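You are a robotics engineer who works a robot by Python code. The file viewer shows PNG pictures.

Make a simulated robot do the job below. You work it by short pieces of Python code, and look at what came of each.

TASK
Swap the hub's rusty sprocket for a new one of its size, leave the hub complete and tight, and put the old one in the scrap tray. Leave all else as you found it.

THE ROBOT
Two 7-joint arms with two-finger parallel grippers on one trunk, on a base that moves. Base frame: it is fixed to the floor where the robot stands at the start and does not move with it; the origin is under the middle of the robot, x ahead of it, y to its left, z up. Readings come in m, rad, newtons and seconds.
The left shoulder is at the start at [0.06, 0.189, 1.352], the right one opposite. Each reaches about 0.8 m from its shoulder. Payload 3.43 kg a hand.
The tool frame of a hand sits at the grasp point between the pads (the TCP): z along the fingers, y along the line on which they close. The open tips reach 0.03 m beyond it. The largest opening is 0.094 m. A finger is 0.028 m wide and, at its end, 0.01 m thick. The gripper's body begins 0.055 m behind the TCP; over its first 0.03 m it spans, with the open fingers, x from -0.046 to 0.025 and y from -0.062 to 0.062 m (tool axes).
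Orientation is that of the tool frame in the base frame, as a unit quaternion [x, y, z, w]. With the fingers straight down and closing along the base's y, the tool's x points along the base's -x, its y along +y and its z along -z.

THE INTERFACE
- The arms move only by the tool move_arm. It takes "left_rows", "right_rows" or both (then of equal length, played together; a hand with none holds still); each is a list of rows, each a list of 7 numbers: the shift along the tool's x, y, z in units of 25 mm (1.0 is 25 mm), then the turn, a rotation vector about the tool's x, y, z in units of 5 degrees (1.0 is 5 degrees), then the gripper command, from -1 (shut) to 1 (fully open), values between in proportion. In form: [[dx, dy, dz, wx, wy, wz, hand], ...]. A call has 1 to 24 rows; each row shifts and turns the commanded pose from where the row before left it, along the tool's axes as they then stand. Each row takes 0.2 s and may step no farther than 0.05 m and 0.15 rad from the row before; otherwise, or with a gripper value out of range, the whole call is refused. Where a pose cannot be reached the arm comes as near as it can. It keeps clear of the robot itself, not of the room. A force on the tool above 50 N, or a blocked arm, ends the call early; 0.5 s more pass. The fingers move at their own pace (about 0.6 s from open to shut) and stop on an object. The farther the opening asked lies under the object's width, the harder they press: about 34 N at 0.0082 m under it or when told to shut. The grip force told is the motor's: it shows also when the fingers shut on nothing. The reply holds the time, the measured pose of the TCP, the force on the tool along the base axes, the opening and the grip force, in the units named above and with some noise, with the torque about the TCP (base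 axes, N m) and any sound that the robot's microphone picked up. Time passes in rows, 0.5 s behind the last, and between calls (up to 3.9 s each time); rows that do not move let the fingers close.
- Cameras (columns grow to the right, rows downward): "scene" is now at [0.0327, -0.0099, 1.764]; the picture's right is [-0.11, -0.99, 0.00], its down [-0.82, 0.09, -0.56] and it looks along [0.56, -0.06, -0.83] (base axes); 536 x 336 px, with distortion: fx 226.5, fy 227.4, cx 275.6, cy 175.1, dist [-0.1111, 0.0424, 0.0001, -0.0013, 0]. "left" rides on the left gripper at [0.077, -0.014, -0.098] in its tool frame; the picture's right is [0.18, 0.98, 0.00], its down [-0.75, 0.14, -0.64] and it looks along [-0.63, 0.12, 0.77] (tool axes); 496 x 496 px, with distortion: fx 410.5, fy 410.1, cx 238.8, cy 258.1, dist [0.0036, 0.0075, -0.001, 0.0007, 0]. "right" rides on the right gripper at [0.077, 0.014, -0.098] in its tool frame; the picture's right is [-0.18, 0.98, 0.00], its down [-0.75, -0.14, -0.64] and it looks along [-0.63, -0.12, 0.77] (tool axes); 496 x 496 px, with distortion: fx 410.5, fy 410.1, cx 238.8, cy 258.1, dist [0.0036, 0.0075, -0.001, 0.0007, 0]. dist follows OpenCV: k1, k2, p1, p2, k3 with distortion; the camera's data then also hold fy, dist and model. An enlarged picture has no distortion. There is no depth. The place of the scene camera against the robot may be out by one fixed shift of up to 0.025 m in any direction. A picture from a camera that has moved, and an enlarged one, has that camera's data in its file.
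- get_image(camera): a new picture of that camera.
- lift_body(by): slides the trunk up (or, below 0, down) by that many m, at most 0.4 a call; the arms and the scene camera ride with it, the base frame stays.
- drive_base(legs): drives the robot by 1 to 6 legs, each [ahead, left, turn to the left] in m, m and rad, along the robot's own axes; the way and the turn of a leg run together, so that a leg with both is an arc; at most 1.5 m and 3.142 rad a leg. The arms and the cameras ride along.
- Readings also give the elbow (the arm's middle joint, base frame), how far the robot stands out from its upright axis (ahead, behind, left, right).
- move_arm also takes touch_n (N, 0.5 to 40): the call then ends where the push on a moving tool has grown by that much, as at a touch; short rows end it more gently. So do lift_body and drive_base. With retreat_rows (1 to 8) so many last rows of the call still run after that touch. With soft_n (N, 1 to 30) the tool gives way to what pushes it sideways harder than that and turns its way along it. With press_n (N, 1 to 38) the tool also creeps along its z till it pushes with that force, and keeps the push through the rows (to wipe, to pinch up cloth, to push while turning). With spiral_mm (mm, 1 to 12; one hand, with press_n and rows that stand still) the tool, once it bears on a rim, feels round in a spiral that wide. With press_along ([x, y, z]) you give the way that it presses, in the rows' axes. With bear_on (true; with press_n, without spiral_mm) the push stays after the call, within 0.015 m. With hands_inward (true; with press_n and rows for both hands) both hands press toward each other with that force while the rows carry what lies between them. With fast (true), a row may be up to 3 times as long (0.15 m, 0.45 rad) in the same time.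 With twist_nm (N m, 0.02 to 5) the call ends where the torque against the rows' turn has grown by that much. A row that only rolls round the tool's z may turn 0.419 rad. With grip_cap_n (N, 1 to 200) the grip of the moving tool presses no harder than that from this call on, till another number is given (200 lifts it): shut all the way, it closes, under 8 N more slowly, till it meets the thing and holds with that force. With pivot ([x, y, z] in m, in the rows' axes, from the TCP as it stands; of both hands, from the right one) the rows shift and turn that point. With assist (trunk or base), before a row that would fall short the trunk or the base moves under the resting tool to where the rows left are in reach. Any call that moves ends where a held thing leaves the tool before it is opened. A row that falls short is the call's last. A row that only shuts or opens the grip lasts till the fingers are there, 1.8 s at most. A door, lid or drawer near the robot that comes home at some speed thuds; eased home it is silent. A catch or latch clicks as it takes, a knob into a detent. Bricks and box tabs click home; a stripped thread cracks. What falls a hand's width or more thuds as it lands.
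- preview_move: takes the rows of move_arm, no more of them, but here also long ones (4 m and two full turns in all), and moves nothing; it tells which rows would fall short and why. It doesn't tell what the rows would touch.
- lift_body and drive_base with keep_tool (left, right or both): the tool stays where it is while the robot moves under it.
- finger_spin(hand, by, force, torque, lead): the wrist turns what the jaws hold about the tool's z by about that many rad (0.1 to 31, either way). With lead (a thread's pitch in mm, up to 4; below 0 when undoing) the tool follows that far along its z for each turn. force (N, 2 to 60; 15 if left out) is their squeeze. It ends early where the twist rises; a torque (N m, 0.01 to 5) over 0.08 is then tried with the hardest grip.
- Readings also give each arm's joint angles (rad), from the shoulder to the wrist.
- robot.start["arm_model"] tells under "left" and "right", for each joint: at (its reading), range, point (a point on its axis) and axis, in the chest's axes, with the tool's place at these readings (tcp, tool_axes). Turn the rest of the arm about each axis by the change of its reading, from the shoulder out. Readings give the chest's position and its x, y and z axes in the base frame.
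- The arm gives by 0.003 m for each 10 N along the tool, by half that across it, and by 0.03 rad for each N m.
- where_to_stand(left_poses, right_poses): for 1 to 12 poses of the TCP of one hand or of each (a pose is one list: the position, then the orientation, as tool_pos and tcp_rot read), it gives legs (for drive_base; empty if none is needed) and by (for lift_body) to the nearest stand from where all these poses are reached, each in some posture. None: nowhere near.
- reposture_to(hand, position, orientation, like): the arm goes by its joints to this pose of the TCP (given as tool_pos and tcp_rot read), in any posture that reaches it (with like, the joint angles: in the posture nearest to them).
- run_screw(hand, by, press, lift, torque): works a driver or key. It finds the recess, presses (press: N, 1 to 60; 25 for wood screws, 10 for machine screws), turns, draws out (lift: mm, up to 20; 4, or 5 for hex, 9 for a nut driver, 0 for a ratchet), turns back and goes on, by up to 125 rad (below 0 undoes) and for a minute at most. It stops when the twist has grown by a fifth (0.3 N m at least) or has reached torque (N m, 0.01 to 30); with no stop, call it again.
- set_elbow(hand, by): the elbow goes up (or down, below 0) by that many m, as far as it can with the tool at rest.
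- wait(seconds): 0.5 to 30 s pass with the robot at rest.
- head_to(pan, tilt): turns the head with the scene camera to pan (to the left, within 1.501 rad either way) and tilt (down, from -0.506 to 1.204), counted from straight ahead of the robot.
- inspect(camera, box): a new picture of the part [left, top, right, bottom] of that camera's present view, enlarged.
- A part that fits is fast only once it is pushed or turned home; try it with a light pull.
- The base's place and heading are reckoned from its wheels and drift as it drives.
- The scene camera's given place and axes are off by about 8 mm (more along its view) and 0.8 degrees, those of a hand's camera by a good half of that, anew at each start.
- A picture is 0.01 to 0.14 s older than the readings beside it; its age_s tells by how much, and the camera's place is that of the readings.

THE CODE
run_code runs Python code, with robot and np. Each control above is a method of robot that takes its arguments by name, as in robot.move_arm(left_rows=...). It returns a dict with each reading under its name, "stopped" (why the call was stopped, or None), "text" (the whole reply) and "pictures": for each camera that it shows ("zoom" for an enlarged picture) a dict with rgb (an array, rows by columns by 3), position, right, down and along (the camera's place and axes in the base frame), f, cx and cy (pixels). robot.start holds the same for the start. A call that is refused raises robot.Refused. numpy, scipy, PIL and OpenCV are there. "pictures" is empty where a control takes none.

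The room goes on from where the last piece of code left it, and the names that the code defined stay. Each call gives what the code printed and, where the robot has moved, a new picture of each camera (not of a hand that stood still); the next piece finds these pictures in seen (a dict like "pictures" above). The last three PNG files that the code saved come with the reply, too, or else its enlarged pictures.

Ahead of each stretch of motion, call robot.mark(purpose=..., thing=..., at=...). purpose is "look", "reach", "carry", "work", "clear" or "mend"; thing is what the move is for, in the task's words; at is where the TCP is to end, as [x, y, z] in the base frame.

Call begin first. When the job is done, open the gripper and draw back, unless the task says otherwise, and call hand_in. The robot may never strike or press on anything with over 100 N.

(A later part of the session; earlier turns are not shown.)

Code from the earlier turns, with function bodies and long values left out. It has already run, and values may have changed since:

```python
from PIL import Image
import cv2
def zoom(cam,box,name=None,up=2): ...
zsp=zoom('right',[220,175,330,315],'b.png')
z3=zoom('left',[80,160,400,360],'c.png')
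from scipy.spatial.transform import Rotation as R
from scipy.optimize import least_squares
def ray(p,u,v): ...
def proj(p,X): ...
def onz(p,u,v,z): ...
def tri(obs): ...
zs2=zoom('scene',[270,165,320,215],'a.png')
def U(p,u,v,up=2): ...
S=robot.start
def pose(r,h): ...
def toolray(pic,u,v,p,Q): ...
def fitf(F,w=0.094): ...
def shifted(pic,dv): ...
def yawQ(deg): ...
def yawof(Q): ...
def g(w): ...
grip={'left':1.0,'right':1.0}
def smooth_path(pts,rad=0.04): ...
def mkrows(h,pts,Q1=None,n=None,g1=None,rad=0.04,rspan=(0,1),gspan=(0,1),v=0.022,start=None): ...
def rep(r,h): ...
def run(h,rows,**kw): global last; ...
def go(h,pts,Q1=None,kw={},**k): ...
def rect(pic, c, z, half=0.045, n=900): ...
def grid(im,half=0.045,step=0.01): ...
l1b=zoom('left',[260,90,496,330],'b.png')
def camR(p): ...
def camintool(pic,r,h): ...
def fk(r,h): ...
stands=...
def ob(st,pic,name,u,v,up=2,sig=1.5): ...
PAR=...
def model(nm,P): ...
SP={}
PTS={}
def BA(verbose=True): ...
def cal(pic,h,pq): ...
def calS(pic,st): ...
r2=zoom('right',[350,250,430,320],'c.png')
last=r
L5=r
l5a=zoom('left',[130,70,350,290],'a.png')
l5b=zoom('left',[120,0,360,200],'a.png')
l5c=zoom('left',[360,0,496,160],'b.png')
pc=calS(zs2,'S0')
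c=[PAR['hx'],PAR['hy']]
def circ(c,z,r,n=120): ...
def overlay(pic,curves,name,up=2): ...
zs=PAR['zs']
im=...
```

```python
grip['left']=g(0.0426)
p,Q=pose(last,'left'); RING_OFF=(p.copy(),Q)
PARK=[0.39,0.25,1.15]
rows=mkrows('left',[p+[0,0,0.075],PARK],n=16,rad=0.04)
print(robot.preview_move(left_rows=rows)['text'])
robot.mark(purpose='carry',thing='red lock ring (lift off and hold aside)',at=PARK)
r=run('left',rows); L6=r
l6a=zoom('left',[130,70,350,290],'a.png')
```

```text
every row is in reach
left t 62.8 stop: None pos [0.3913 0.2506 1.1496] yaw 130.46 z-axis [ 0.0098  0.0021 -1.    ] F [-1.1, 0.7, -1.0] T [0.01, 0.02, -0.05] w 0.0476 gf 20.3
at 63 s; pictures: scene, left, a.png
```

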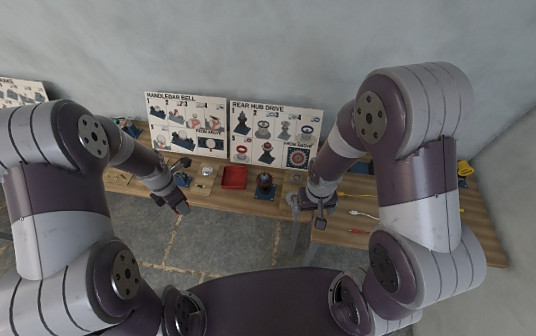

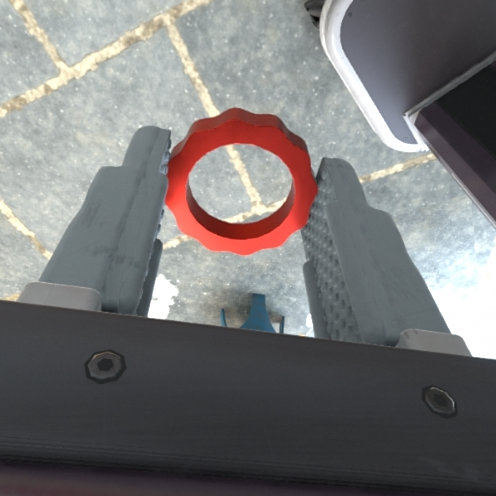

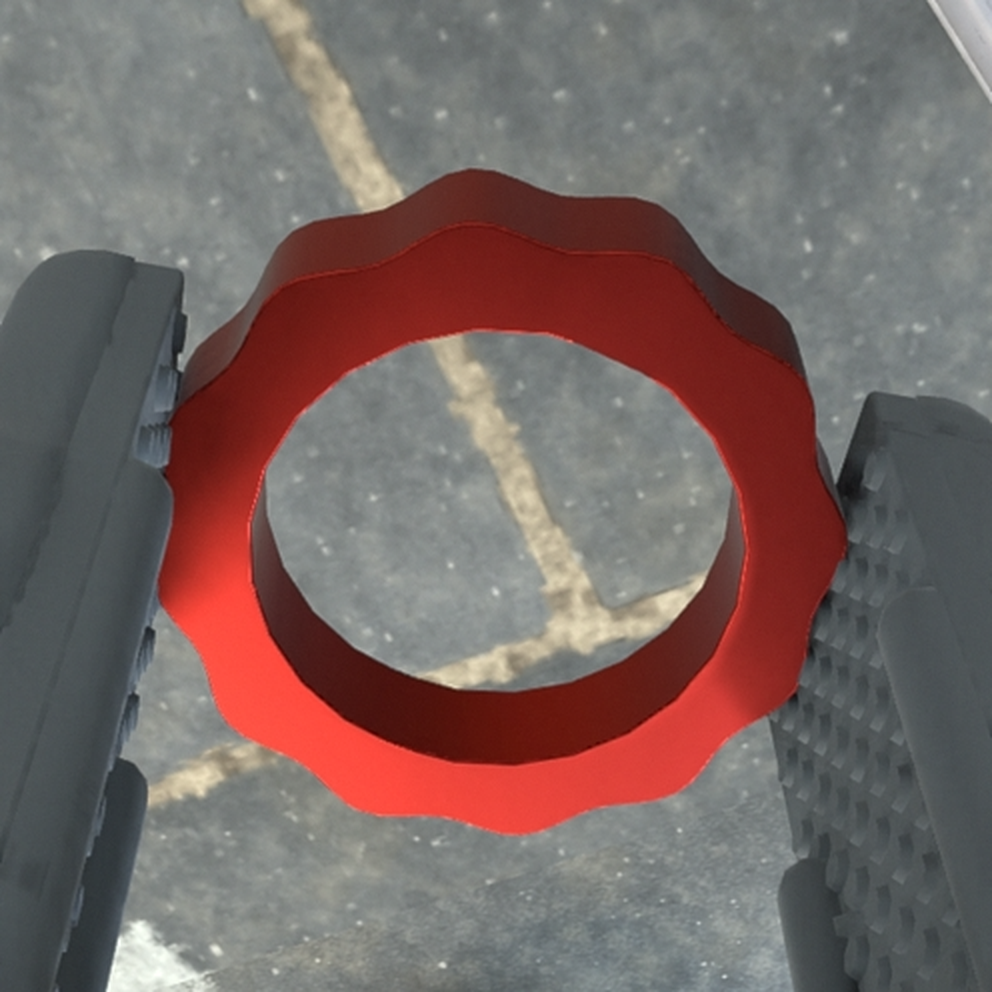

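```python
s6=zoom('scene',[243,163,288,198],'b.png')
H=np.array([PAR['hx'],PAR['hy']])
rows=mkrows('right',[[H[0],H[1],1.11],[H[0],H[1],1.012]],yawQ(-5.9),g1=g(0.062),n=16,rad=0.07)
print(robot.preview_move(right_rows=rows)['text'])
robot.mark(purpose='reach',thing='blue spacer on the hub',at=[H[0],H[1],0.9935])
r=run('right',rows); R1=r
r1a=zoom('right',[80,30,400,330],'a.png'); s7=zoom('scene',[243,163,288,198],'c.png')
stands['R1']=('right',)+pose(R1,'right')
pc=cal(r1a,'right',pose(R1,'right'))
for k in range(18): print(k,proj(pc,model(('old',k),PAR))*2+0.5)
for b in ('bNL','bNR','bFR','bFL','axle'): print(b,proj(pc,model(b,PAR))*2+0.5)
for b in ('g1a','g1b','g2a','g2b','brdFL'): print(b,proj(pc,PTS[b])*2+0.5)
```

```text
every row is in reach
right t 66.9 stop: None pos [ 0.5696 -0.0256  1.0125] yaw -5.73 z-axis [ 0.0018 -0.0041 -1.    ] F [0.5, 0.4, -0.3] T [-0.03, -0.04, 0.01] w 0.0633 gf 0.1
0 [[559.8124 667.427 ]]
1 [[644.221  642.9051]]
2 [[718.6805 595.0886]]
3 [[775.6538 526.1599]]
4 [[807.0528 440.5388]]
5 [[805.2034 345.9954]]
6 [[765.0491 254.311 ]]
7 [[687.3402 180.393 ]]
8 [[581.2923 138.9393]]
9 [[464.2439 139.3109]]
10 [[357.0535 181.4663]]
11 [[277.3526 255.9603]]
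12 [[234.7963 348.0176]]
13 [[230.5474 442.6798]]
14 [[259.8412 528.1541]]
15 [[315.1676 596.6979]]
16 [[388.5113 643.9467]]
17 [[472.3596 667.7869]]
bNL [[711.8884   0.4188]]
bNR [[309.4968   0.5293]]
bFR [[340.5377 380.0966]]
bFL [[674.4344 379.6286]]
axle [[526.7594 625.9274]]
g1a [[415.0605 497.2706]]
g1b [[436.4413 457.7262]]
g2a [[608.8711 456.8266]]
g2b [[632.3001 496.7984]]
brdFL [[224.371  741.6228]]
at 67 s; pictures: scene, right, b.png, a.png, c.png
```

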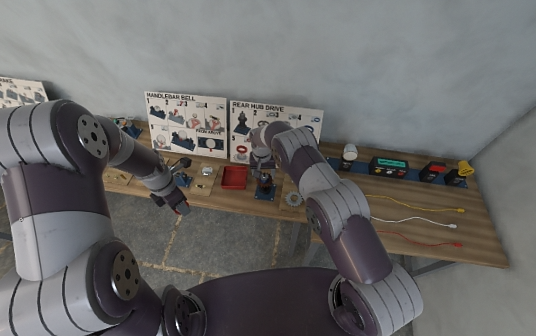

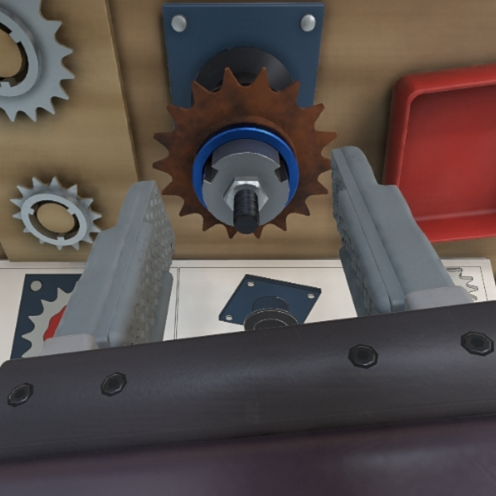

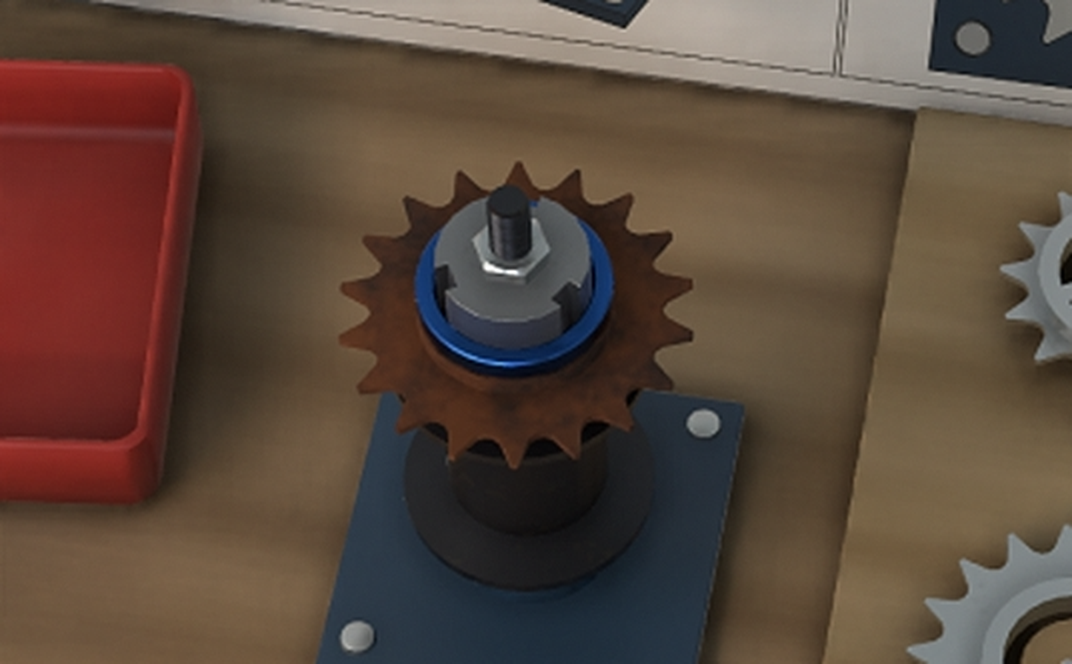

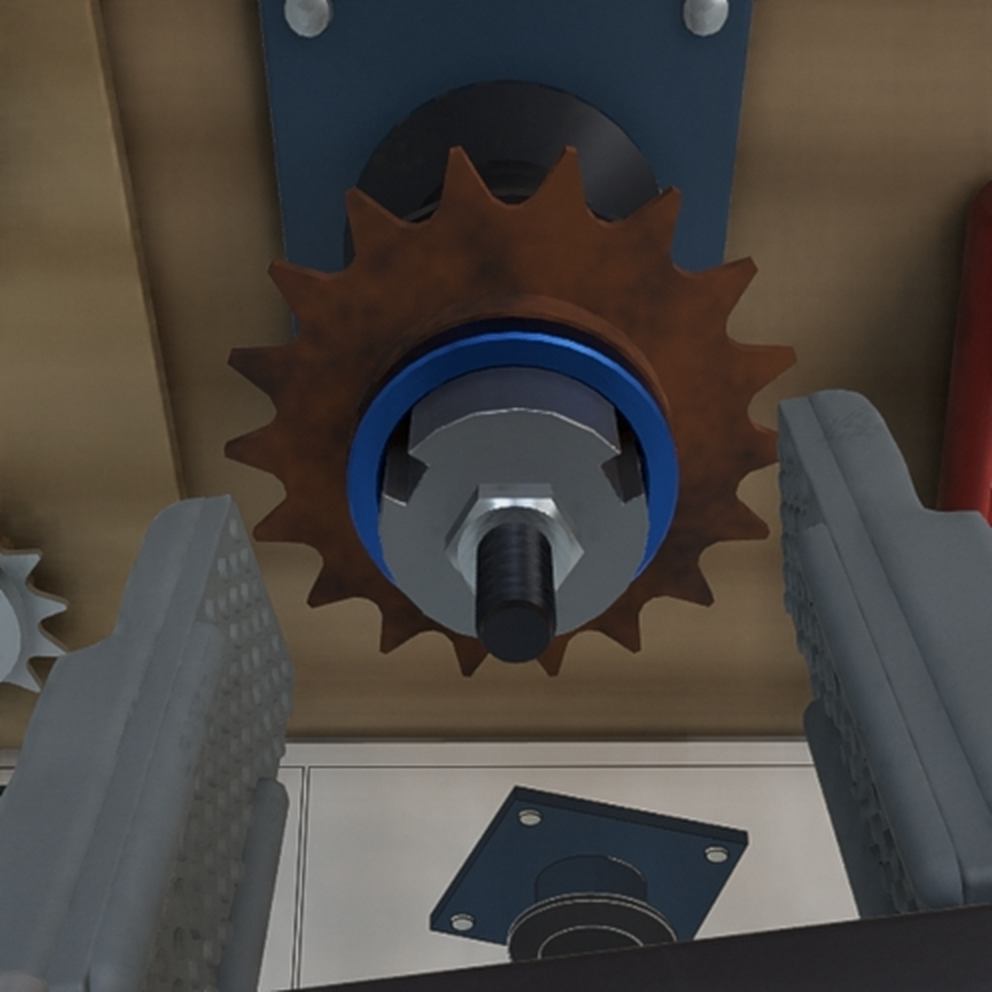

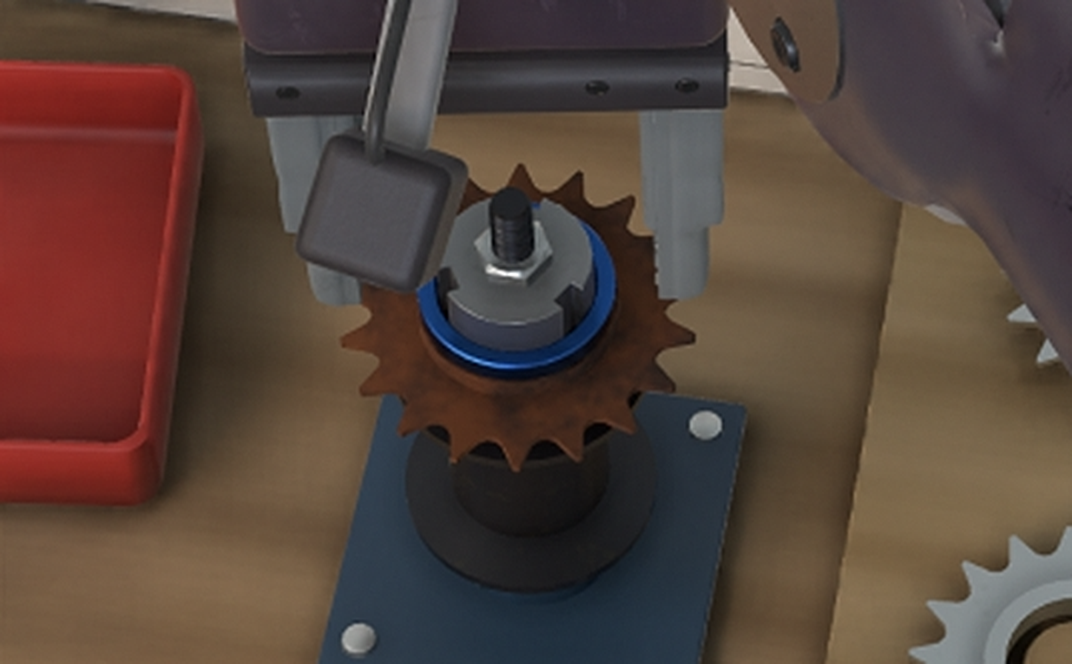

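```python
for k,(u,v) in enumerate([(553,675),(636,651),(710,603),(767,535),None,(795,356),(755,264),(677,191),(572,150),(457,149),(351,192),(273,265),(230,357),(227,451),(255,536),(310,604),(383,651),(466,675)] if False else []): pass
for k,uv in enumerate([(553,675),(636,651),(710,603),(767,535),None,(795,356),(755,264),(677,191),(572,150),(457,149),(351,192),(273,265),(230,357),(227,451),(255,536),(310,604),(383,651),(466,675)]):
    if uv: ob('R1',r1a,('old',k),*uv)
for nm,u,v in [('bNL',706,15),('bNR',307,15),('axle',515,632),('g1a',407,504),('g1b',429,466),('g2a',600,465),('g2b',623,504)]: ob('R1',r1a,nm,u,v,sig=2)
for sx,sy,u,v in [(1,-1,230,495),(-1,-1,296,674),(1,1,778,400)]: ob('R1',r1a,('fing',sx,sy,0.0633),u,v,sig=3)
BA()
c=[PAR['hx'],PAR['hy']]; zs=PAR['zs']
p,Q=SP['R1']; print('hub in tool',Q.inv().apply(np.array([c[0],c[1],zs+0.0065])-p), 'delta',np.array([c[0],c[1],zs+0.0065])-p)
overlay(calS(r1a,'R1'),[circ(c,zs,0.022),circ(c,zs+0.0065,0.022),circ(c,zs+0.0125,0.0213),circ(c,zs+0.0222,0.017)],'a.png')
Image.fromarray(grid(rect(calS(r1a,'R1'),c,zs+0.0125,0.03),0.03,0.005)).save('b.png')
sfull=robot.inspect(camera='scene',box=[200,160,310,225])['pictures']['zoom']
Image.fromarray(grid(rect(cal(sfull,'scene',(sfull['position'],camR(sfull))),[0.55,0.0],0.85,0.2),0.2,0.05)).save('c.png')
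```

```text
{'hx': (0.5692, 0.0003), 'hy': (-0.0252, 0.0002), 'zs': (0.9561, 0.0007), 'rt': (0.0401, 0.0001), 'ph': (-5.9883, 0.0913), 'za': (1.0, 0.0007), 'zb': (0.8586, 0.0009), 'rb': (0.0508, 0.0002), 'pb': (-16.1291, 0.1529), 'fw': (0.0139, 0.0001), 'fz': (0.03, 0.0005), 'fy': (0.001, 0.0002), 'zd': (0.972, 0.1), 'nx': (0.5079, 0.0004), 'ny': (-0.1479, 0.0004), 'nz': (0.8706, 0.0008), 'nph': (-5.9478, 0.1408)}
left [-0.009   0.0009  0.0038] [-0.1664  0.1551  0.0487] sd [0.0004 0.0002 0.0008] [0.061  0.0869 0.0851]
right [ 0.0063 -0.0033 -0.0083] [-0.3239 -0.2186 -0.2783] sd [0.0005 0.0003 0.0008] [0.0896 0.1086 0.0884]
scene [-0.0002 -0.0147  0.01  ] [-0.3297  0.3098  0.4412] sd [0.0028 0.0033 0.0028] [0.2028 0.1713 0.1442]
L0 [ 0.0001  0.0003  0.0002  0.0007 -0.0012  0.0001]
R0 [ 0.0005 -0.      0.0004  0.0003 -0.0017 -0.0003]
L1 [ 0.0006 -0.0002 -0.0006 -0.0003  0.0012  0.0003]
S0 [ 0. -0. -0.  0.  0. -0.]
L2 [-0.0011 -0.0005 -0.0002 -0.0005  0.      0.    ]
L5 [ 0.     -0.0002  0.0002 -0.0001 -0.     -0.0003]
R1 [-0.0005  0.0009 -0.0001  0.0002  0.0016  0.0003]
{'brdFL': array([ 0.6814, -0.1352,  0.8585]), 'brdNL': array([ 0.4722, -0.0759,  0.8579]), 'g1a': array([ 0.5617, -0.037 ,  0.9781]), 'g1b': array([ 0.5571, -0.0327,  0.9784]), 'g2a': array([ 0.5625, -0.0126,  0.979 ]), 'g2b': array([ 0.569 , -0.0111,  0.9783]), 'ibc': array([0.7597, 0.1346, 0.8558]), 'ibf': array([0.757 , 0.123 , 0.8644]), 'ibv': array([0.7331, 0.029 , 0.8624]), 'small': array([ 0.6216, -0.179 ,  0.8675])}
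rms 0.7517811896000949 [('L0', 'ibf', np.float64(4.0)), ('L1', 'ibf', np.float64(2.0)), ('L1', ('old', -5), np.float64(2.0)), ('L1', ('old', 3), np.float64(1.6)), ('R0', ('fing', -1, 1, 0.0939), np.float64(1.5)), ('L2', 'axle', np.float64(1.4))]
hub in tool [-0.     -0.0003  0.0498] delta [ 0.     -0.0005 -0.0498]
at 67 s; pictures: a.png, b.png, c.png
```

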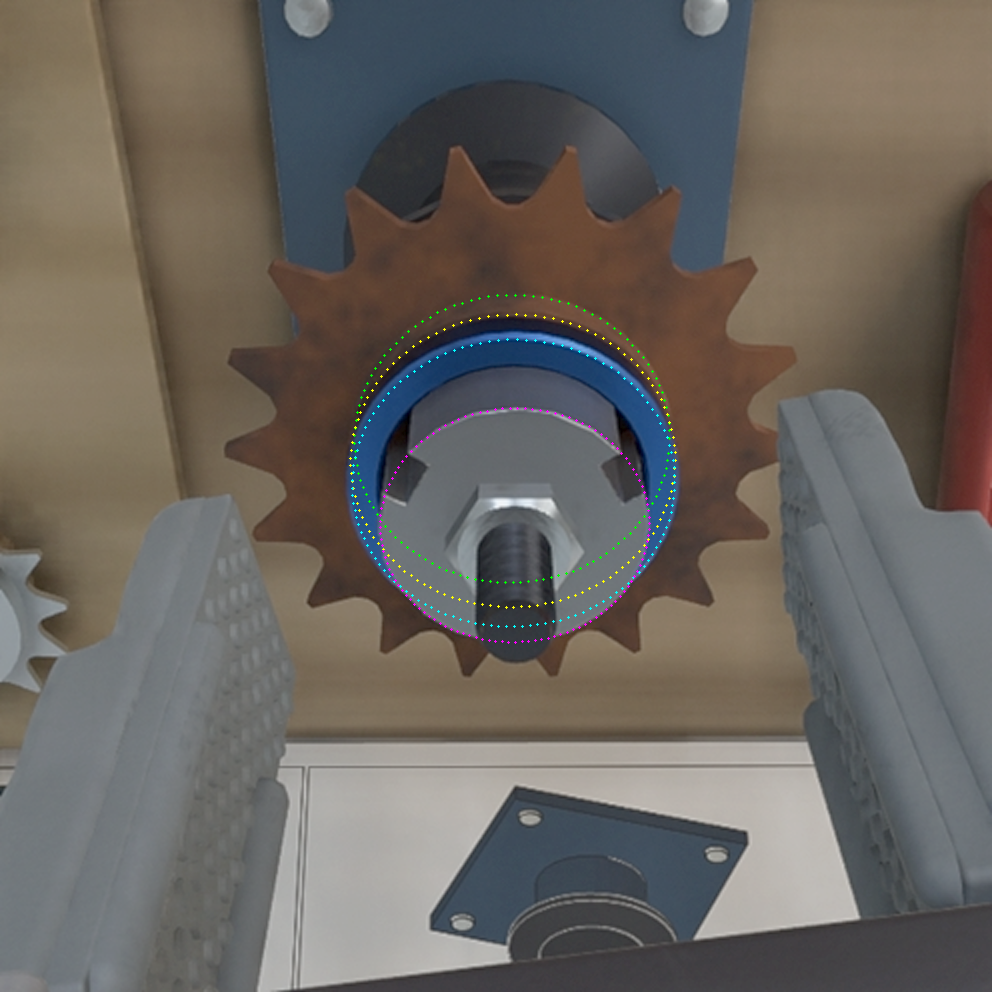

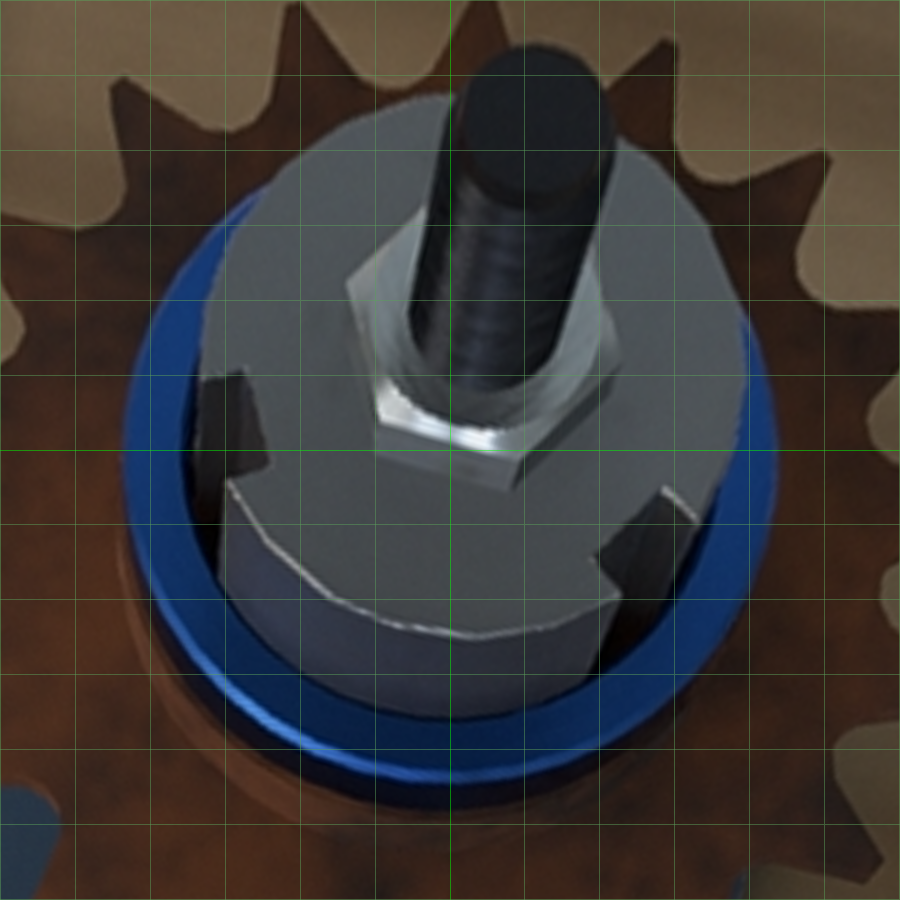

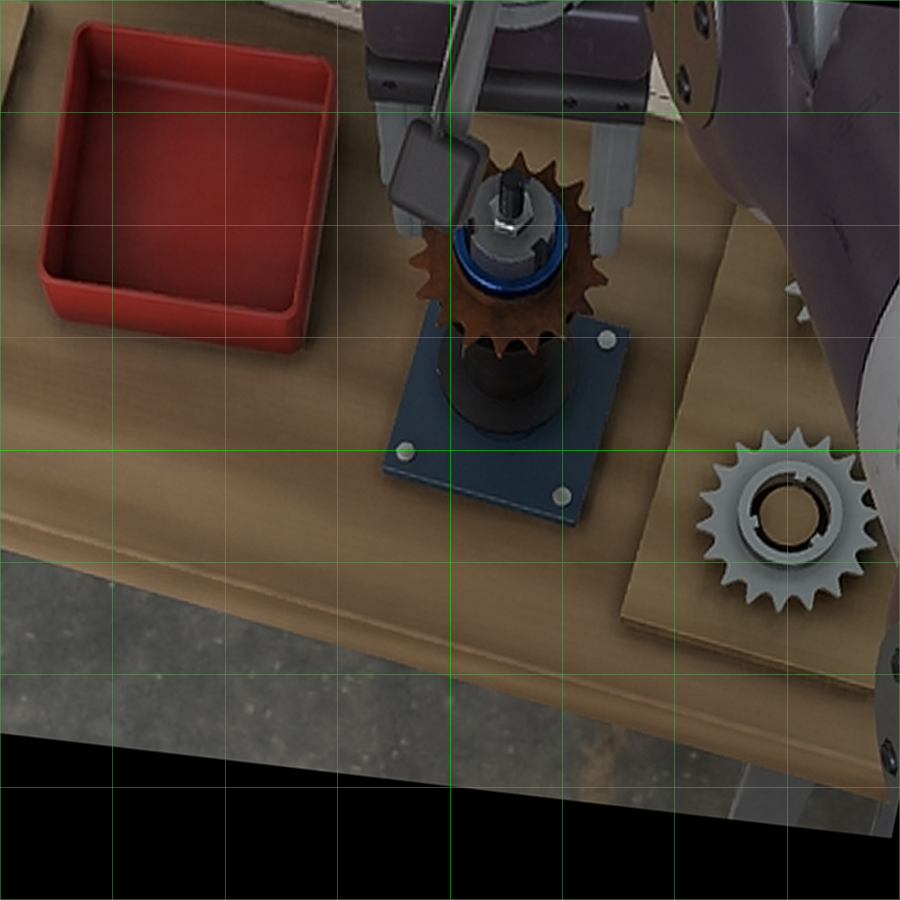

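```python
def hold(h,gv,n=1): return [[0,0,0,0,0,0,gv]]*n
p,Q=pose(last,'right')
robot.mark(purpose='reach',thing='blue spacer on the hub',at=[0.5694,-0.0256,0.9936])
rows=mkrows('right',[p+[0,-0.0003,-0.0189]],g1=g(0.054),n=4)+hold('right',g(0.039),2)
r=run('right',rows); R2=r
r2a=zoom('right',[130,70,360,290],'a.png'); s8=zoom('scene',[248,168,283,195],'b.png')
```

```text
right t 68.8 stop: None pos [ 0.5671 -0.0257  0.9951] yaw -5.85 z-axis [-0.0039  0.0022 -1.    ] F [0.1, 0.9, 0.2] T [-0.01, -0.01, 0.04] w 0.0423 gf 13.3
at 69 s; pictures: scene, right, a.png, b.png
```

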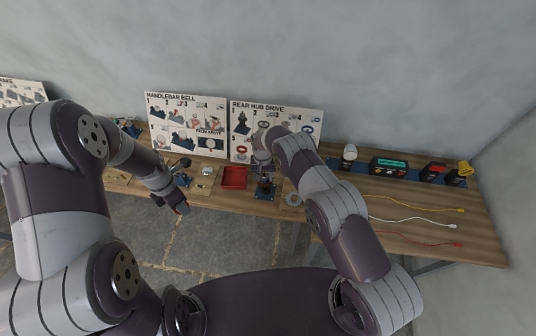

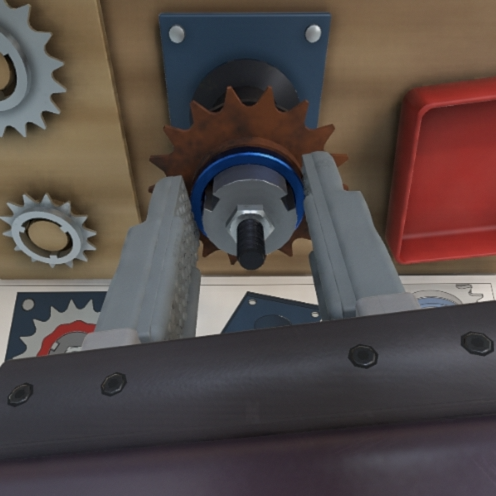

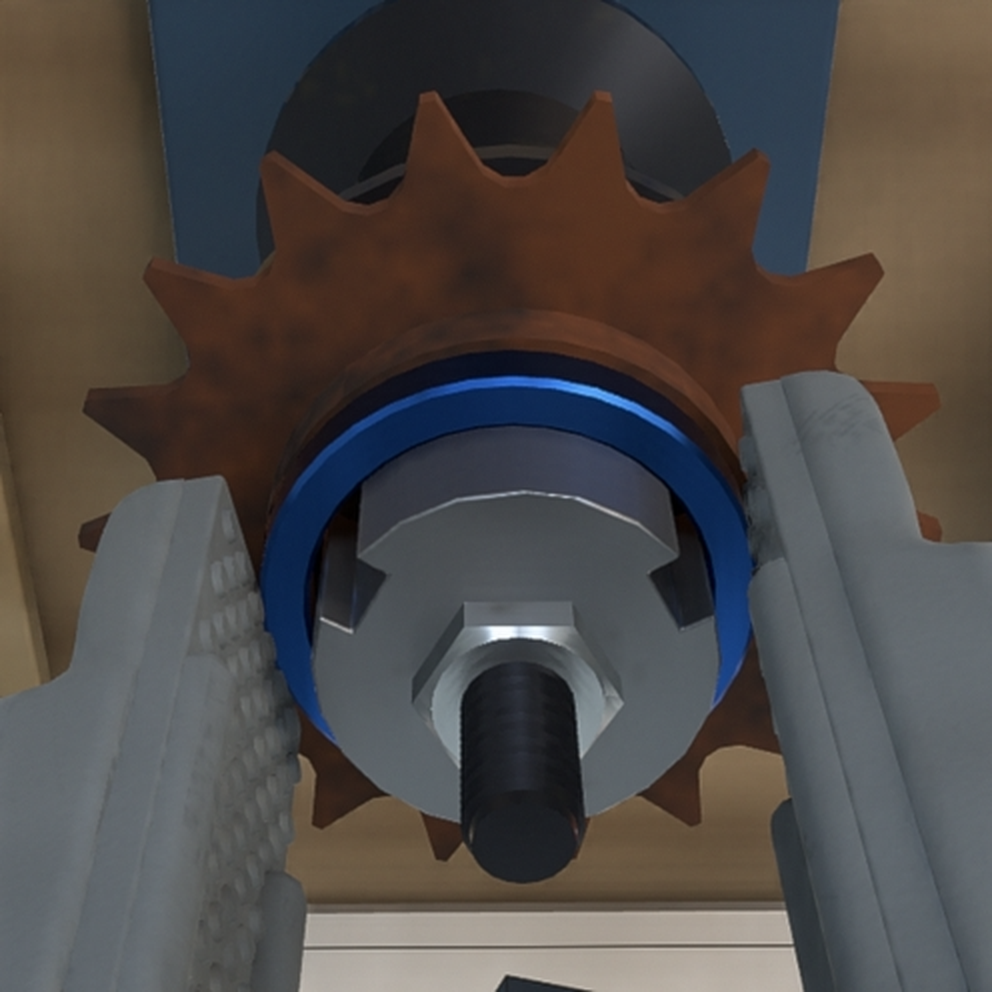

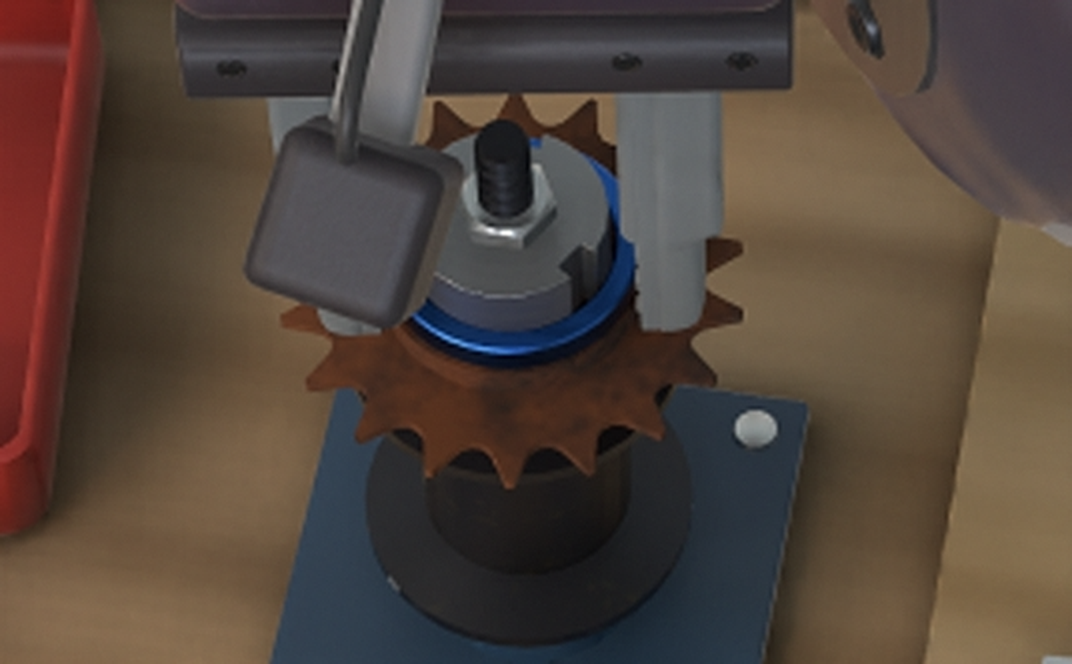

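```python
stands['R2']=('right',)+pose(R2,'right')
for k,uv in {9:(429,97),8:(602,97),7:(761,157),6:(880,267),5:(939,400),10:(267,158),11:(148,271),12:(86,404),16:(318,825),17:(444,860),1:(695,824)}.items(): ob('R2',r2a,('old',k),*uv,sig=2)
for nm,u,v in [('axle',522,835),('g1a',354,629),('g1b',386,574),('g2a',649,573),('g2b',680,629)]: ob('R2',r2a,nm,u,v,sig=2.5)
BA()
p,Q=SP['R2']; print(p,'spacer top in tool',Q.inv().apply(np.array([PAR['hx'],PAR['hy'],PAR['zs']+0.012])-p))
print(R1['right_joint angles'],R2['right_joint angles'],R1['chest position'],R2['chest position'])
```

```text
{'hx': (0.5691, 0.0003), 'hy': (-0.0253, 0.0002), 'zs': (0.956, 0.0007), 'rt': (0.04, 0.0001), 'ph': (-5.9835, 0.0877), 'za': (0.9998, 0.0007), 'zb': (0.8584, 0.0009), 'rb': (0.0508, 0.0002), 'pb': (-16.1148, 0.1511), 'fw': (0.0139, 0.0001), 'fz': (0.03, 0.0005), 'fy': (0.0009, 0.0002), 'zd': (0.972, 0.1), 'nx': (0.5079, 0.0004), 'ny': (-0.1479, 0.0003), 'nz': (0.8705, 0.0008), 'nph': (-5.9362, 0.1396)}
left [-0.0091  0.0009  0.004 ] [-0.1597  0.1715  0.0482] sd [0.0004 0.0002 0.0007] [0.0604 0.0849 0.083 ]
right [ 0.0057 -0.0032 -0.0079] [-0.2915 -0.1127 -0.2799] sd [0.0005 0.0003 0.0008] [0.0823 0.1056 0.0845]
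scene [-0.0001 -0.0152  0.0105] [-0.3699  0.3035  0.4344] sd [0.0028 0.0033 0.0028] [0.2013 0.171  0.1434]
L0 [ 0.0001  0.0002  0.0002  0.0007 -0.0011  0.0001]
R0 [ 0.0006  0.0001  0.0006  0.0005 -0.0026 -0.0002]
L1 [ 0.0004 -0.0002 -0.0006 -0.0003  0.0012  0.0003]
S0 [ 0. -0. -0.  0.  0. -0.]
L2 [-0.0013 -0.0005 -0.0002 -0.0005  0.      0.    ]
L5 [-0.     -0.0003  0.0002 -0.0001 -0.     -0.0003]
R1 [-0.0008  0.0009  0.0001  0.0003  0.0011  0.0002]
R2 [ 0.0004  0.0001 -0.0005 -0.0002  0.0006 -0.    ]
{'brdFL': array([ 0.6814, -0.1352,  0.858 ]), 'brdNL': array([ 0.4721, -0.076 ,  0.8578]), 'g1a': array([ 0.5615, -0.037 ,  0.9779]), 'g1b': array([ 0.557 , -0.0328,  0.9783]), 'g2a': array([ 0.5625, -0.0126,  0.9787]), 'g2b': array([ 0.5689, -0.0112,  0.9782]), 'ibc': array([0.7595, 0.1346, 0.8556]), 'ibf': array([0.7569, 0.1229, 0.8642]), 'ibv': array([0.733 , 0.029 , 0.8621]), 'small': array([ 0.6215, -0.1789,  0.8671])}
rms 0.7785011275212596 [('L0', 'ibf', np.float64(4.0)), ('L1', 'ibf', np.float64(2.0)), ('L1', ('old', -5), np.float64(2.0)), ('R2', ('old', 17), np.float64(1.7)), ('L1', ('old', 3), np.float64(1.6)), ('R2', ('old', 10), np.float64(1.5))]
[ 0.5675 -0.0256  0.9946] spacer top in tool [-0.0016  0.0005  0.0266]
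[-0.312, 1.297, 0.122, 0.932, -0.007, 0.787, 0.417] [-0.309, 1.349, 0.119, 0.894, 0.003, 0.78, 0.407] [0.0034, 0.0013, 1.3513] [0.0034, 0.0013, 1.3513]
at 69 s; pictures: none, as the robot has not moved
```

```python
SPOT=np.array([0.550,0.115])
p,Q=pose(last,'right')
robot.mark(purpose='carry',thing='blue spacer (off the hub, onto the bench)',at=[SPOT[0],SPOT[1],0.882])
r=go('right',[p+[0,0,0.05]],n=7,kw=dict(soft_n=2)); R3=r
r3a=zoom('right',[130,70,360,290],'a.png')
```

```text
right t 70.6 stop: None pos [ 0.5681 -0.0258  1.0441] yaw -5.85 z-axis [-0.0039  0.0022 -1.    ] F [-0.4, -0.2, -0.2] T [-0.01, -0.02, -0.03] w 0.0421 gf 12.8
at 71 s; pictures: scene, right, a.png
```

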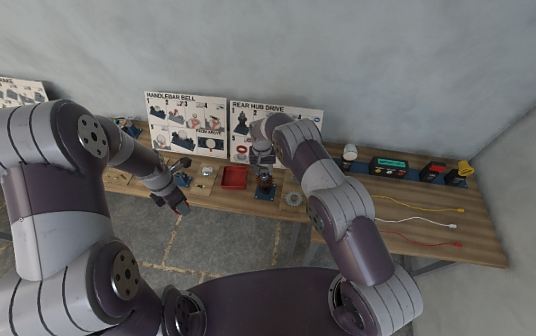

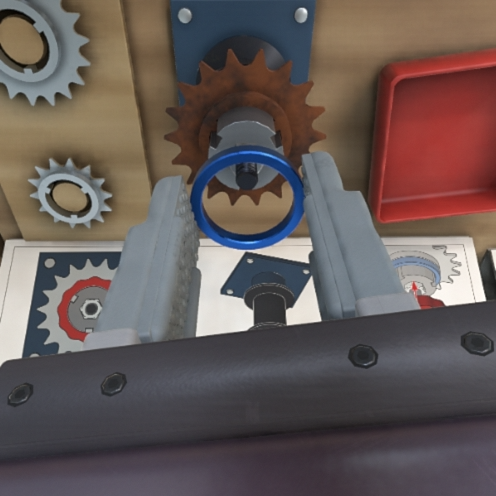

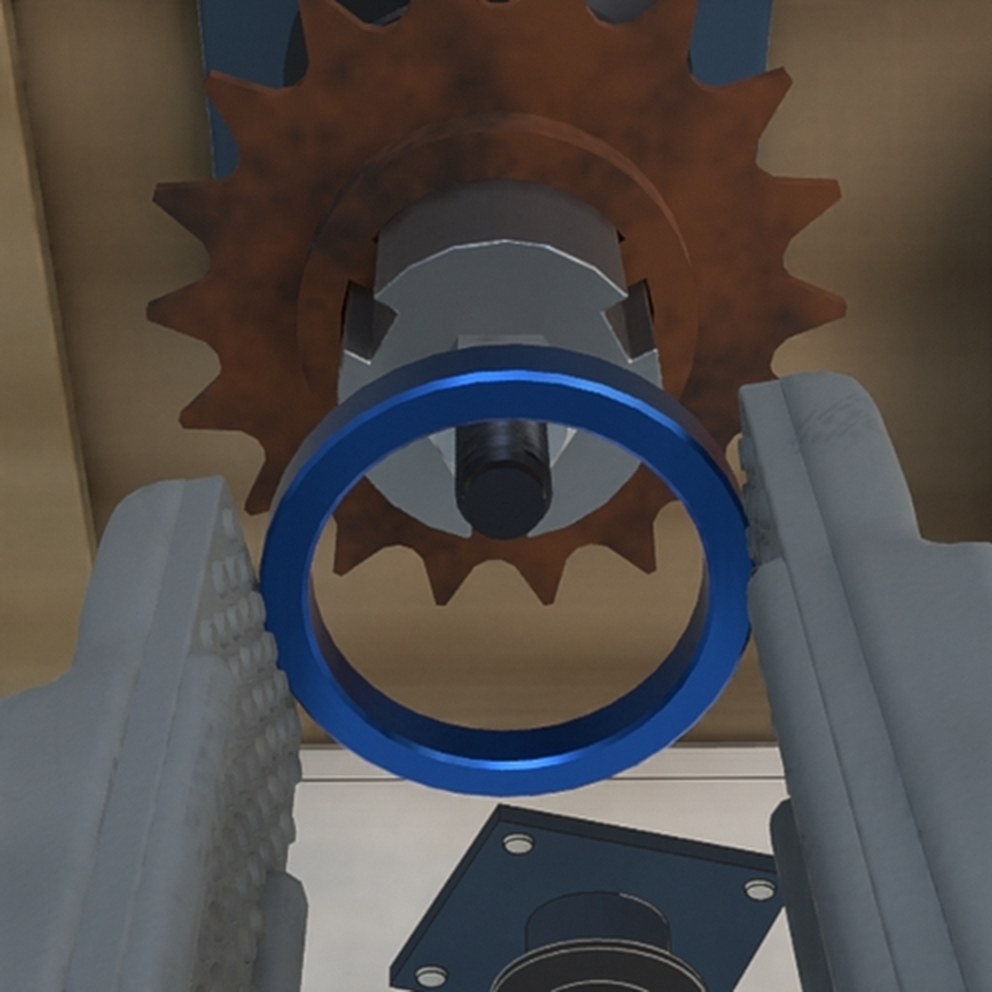

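```python
def P7(p,yaw): return [float(x) for x in list(p)+list(yawQ(yaw).as_quat())]
TRAY=np.array([0.6525,0.113])
w=robot.where_to_stand(right_poses=[P7([*SPOT,0.88],-6),P7([*TRAY,0.885],-6),P7([0.569,-0.025,0.98],-6),P7([0.508,-0.148,0.895],-6),P7([*TRAY,1.05],-6)],left_poses=[P7([0.569,-0.025,1.0],130)])
print(w['text'])
print(robot.preview_move(right_rows=mkrows('right',[[*SPOT,1.045],[*SPOT,0.885]],n=14))['text'])
sc=robot.get_image(camera='scene')['pictures']['scene']; scc=cal(sc,'scene',(sc['position'],camR(sc)))
lf=robot.get_image(camera='left')['pictures']['left']; lfc=cal(lf,'left',pose(last,'left'))
a=grid(rect(cal(S['pictures']['scene'],'scene',SP['S0']),[0.4,0.0],0.85,0.6,700),0.6,0.1); b=grid(rect(scc,[0.4,0.0],0.0,0.6,700),0.6,0.1)
Image.fromarray(np.hstack([a,b])).save('a.png')
a=grid(rect(lfc,[0.4,0.0],0.25,0.6,700),0.6,0.1); b=grid(rect(cal(S['pictures']['scene'],'scene',SP['S0']),[0.4,0.0],0.0,0.6,700),0.6,0.1)
Image.fromarray(np.hstack([a,b])).save('b.png')
```

```text
legs: [[0.225, 0.0, 0.0], [0.0, 0.0, 0.524]]
by: 0.0
right hand would fall short: row 7, 9, 11, 12 (row 7: joint 6 at its end (1 is at the shoulder); short by 0.029 m and 0.0 rad; no clear posture reaches the last pose from here; it does with the base 0.071 m ahead and 0.071 to the left; with assist the robot looks for a place from which the rows are in reach)
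at 71 s; pictures: scene, a.png, b.png
```

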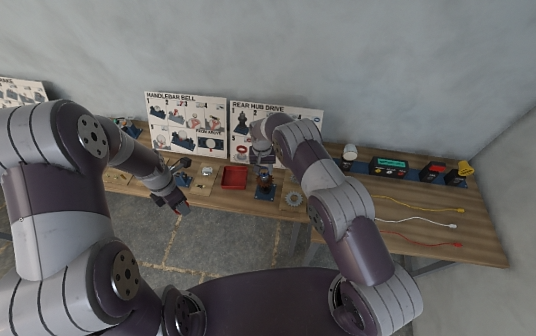

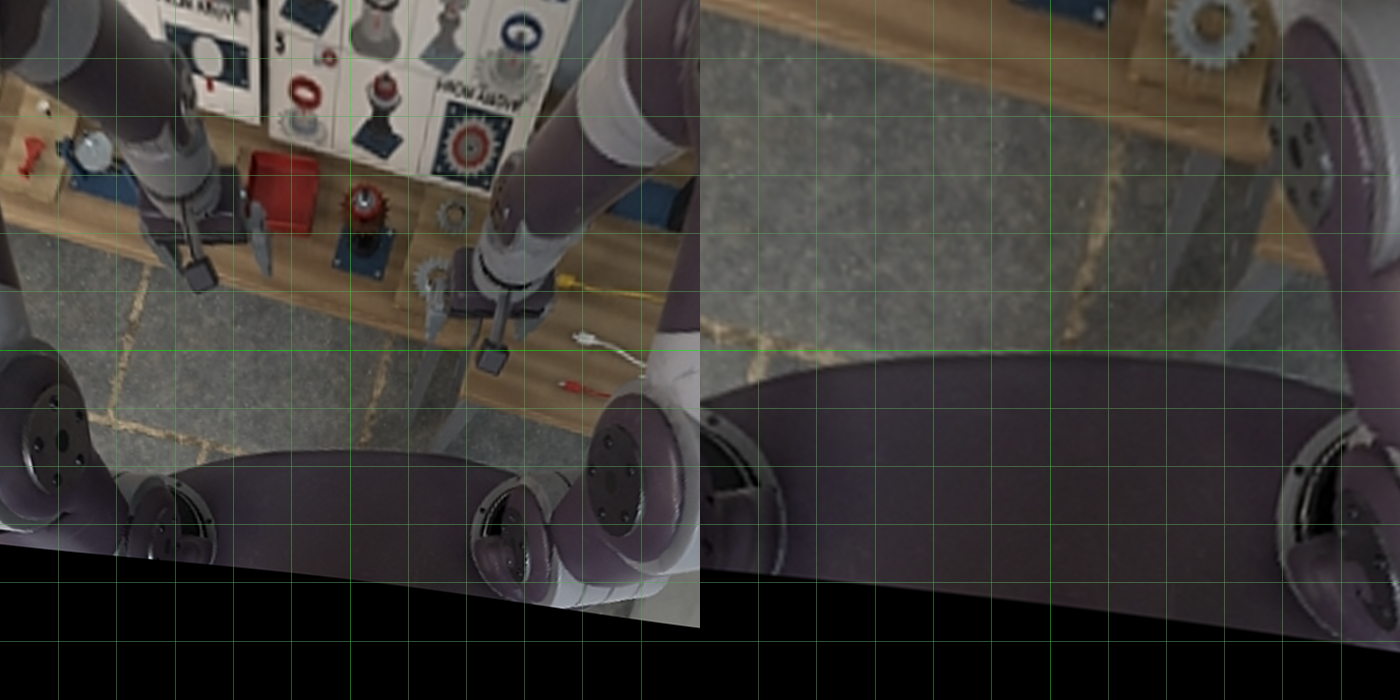

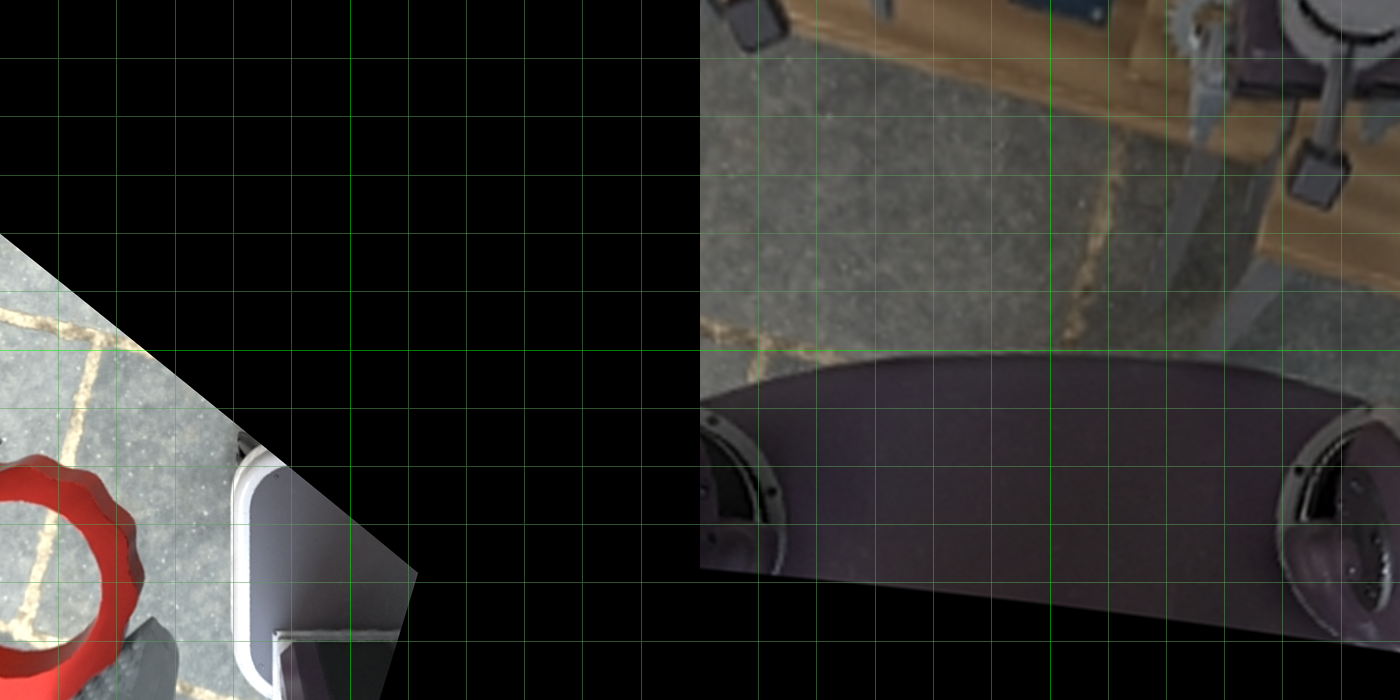

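```python
robot.mark(purpose='carry',thing='blue spacer (step closer to reach the bench spot and the scrap tray)',at=[SPOT[0],SPOT[1],0.882])
r=robot.drive_base(legs=[[0.13,0.12,0.0]],keep_tool='right'); last=r; R4=r
print(r['text'])
r4a=zoom('right',[130,0,360,260],'a.png')
```

```text
clock: 74.9
left_tool_pos: [0.5181, 0.3672, 1.1499]
left_tcp_rot: [0.908, -0.419, 0.004, -0.003]
left_force: [-0.2, -0.8, -0.9]
left_torque: [0.01, 0.01, 0.04]
left_gripper_width: 0.0476
left_gripper_force: 19.6
left_joint angles: [0.182, 0.25, 0.607, 1.833, 0.002, 0.44, 2.093]
left_elbow: [0.3657, 0.3398, 1.5854]
right_tool_pos: [0.5642, -0.0272, 1.0442]
right_tcp_rot: [0.051, 0.999, 0.001, -0.002]
right_force: [-0.3, 0.4, -0.2]
right_torque: [0.02, 0.01, 0.02]
right_gripper_width: 0.0421
right_gripper_force: 12.1
right_joint angles: [-0.112, 0.723, 0.466, 1.651, 0.007, 0.302, 0.206]
right_elbow: [0.4499, -0.0404, 1.4976]
trunk travel left (down, up): [-0.924, 0.066]
robot x, y, heading: [0.1261, 0.121, -0.005]
stands out: [0.485, 0.235, 0.299, 0.261]
chest position: [0.1283, 0.1176, 1.3527]
chest axes: [[1.0, -0.0011, -0.0015], [0.0011, 1.0, 0.0], [0.0015, 0.0, 1.0]]
head pan, tilt: [-0.108, 0.976]
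at 75 s; pictures: scene, right, left, a.png
```

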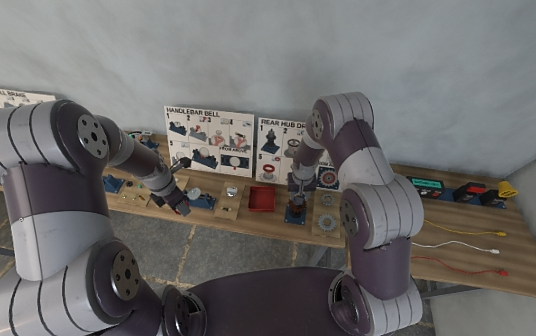

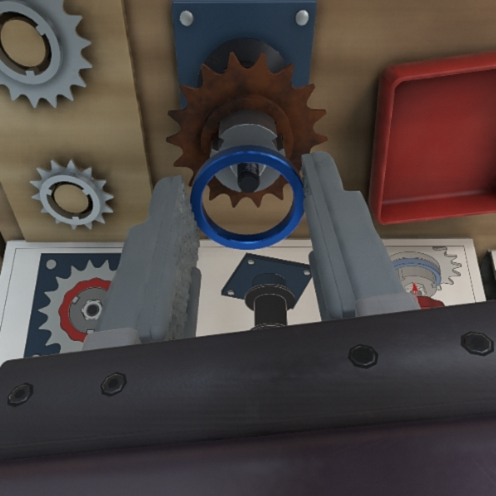

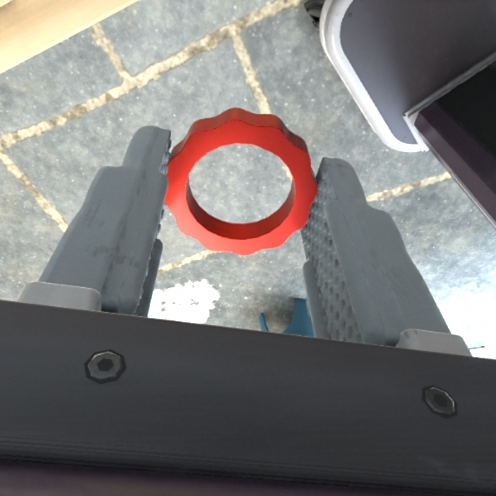

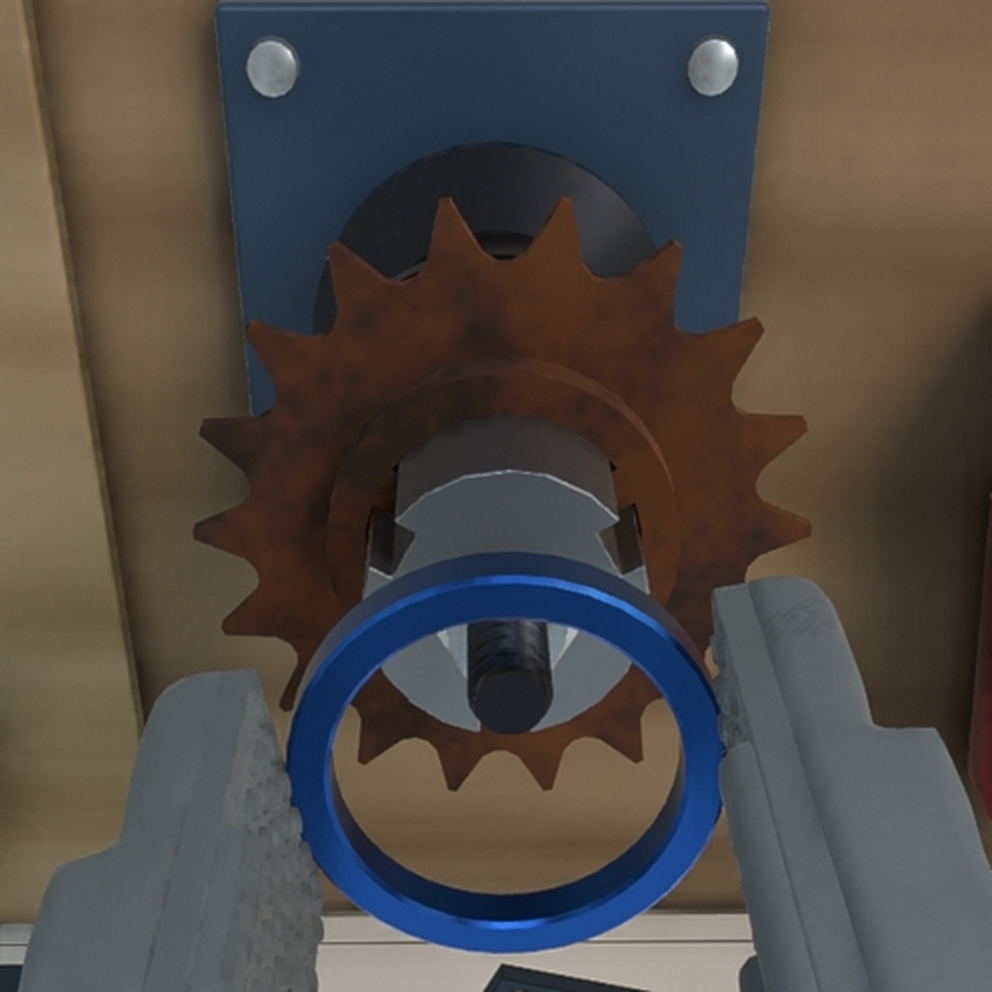

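```python
def MP(nm): return PTS[nm] if nm in PTS else model(nm,PAR)
def loc(h,r,obs,verbose=True):
    p,Q=pose(r,h)
    def pq(x): return p+x[:3],R.from_rotvec(x[3:])*Q
    def res(x):
        out=[]
        for pic,nm,u,v in obs: out+=list(((proj(cal(pic,h,pq(x)),MP(nm))[0]+0.5)*2-0.5-[u,v])/2)
        return np.r_[out,x[2]/0.001,x[3:5]/0.002,x[5]/0.01]
    s=least_squares(res,np.zeros(6),x_scale=0.001,loss='soft_l1',f_scale=2)
    if verbose: print('model-frame minus reading',s.x[:3],np.degrees(s.x[3:]),'rms px',2*np.sqrt(np.mean(s.fun[:-4]**2)),'tool in model frame',pq(s.x)[0])
    return pq(s.x)
o=[(r4a,('old',k),*uv) for k,uv in {9:(445,199),8:(566,198),7:(678,242),6:(761,324),5:(806,424),4:(811,528),10:(333,245),11:(249,327),12:(201,428),13:(195,531),14:(224,629),16:(362,763),17:(453,790),0:(547,789),1:(640,762)}.items()]+[(r4a,'bNR',271,69),(r4a,'bNL',713,68),(r4a,'axle',510,701)]
pq=loc('right',R4,o); D=pose(R4,'right')[0]-pq[0]; print(D)
print(robot.preview_move(right_rows=mkrows('right',[[*SPOT,1.045],[*SPOT,0.885]],n=14))['text'])
print(robot.preview_move(right_rows=mkrows('right',[[*TRAY,1.045],[*TRAY,0.885]],n=14))['text'])
```

```text
model-frame minus reading [ 0.0025  0.0013 -0.    ] [-0.0172 -0.0347 -0.0046] rms px 0.9995870339091445 tool in model frame [ 0.5667 -0.0259  1.0442]
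[-0.0025 -0.0013  0.    ]
every row is in reach
every row is in reach
at 75 s; pictures: scene
```

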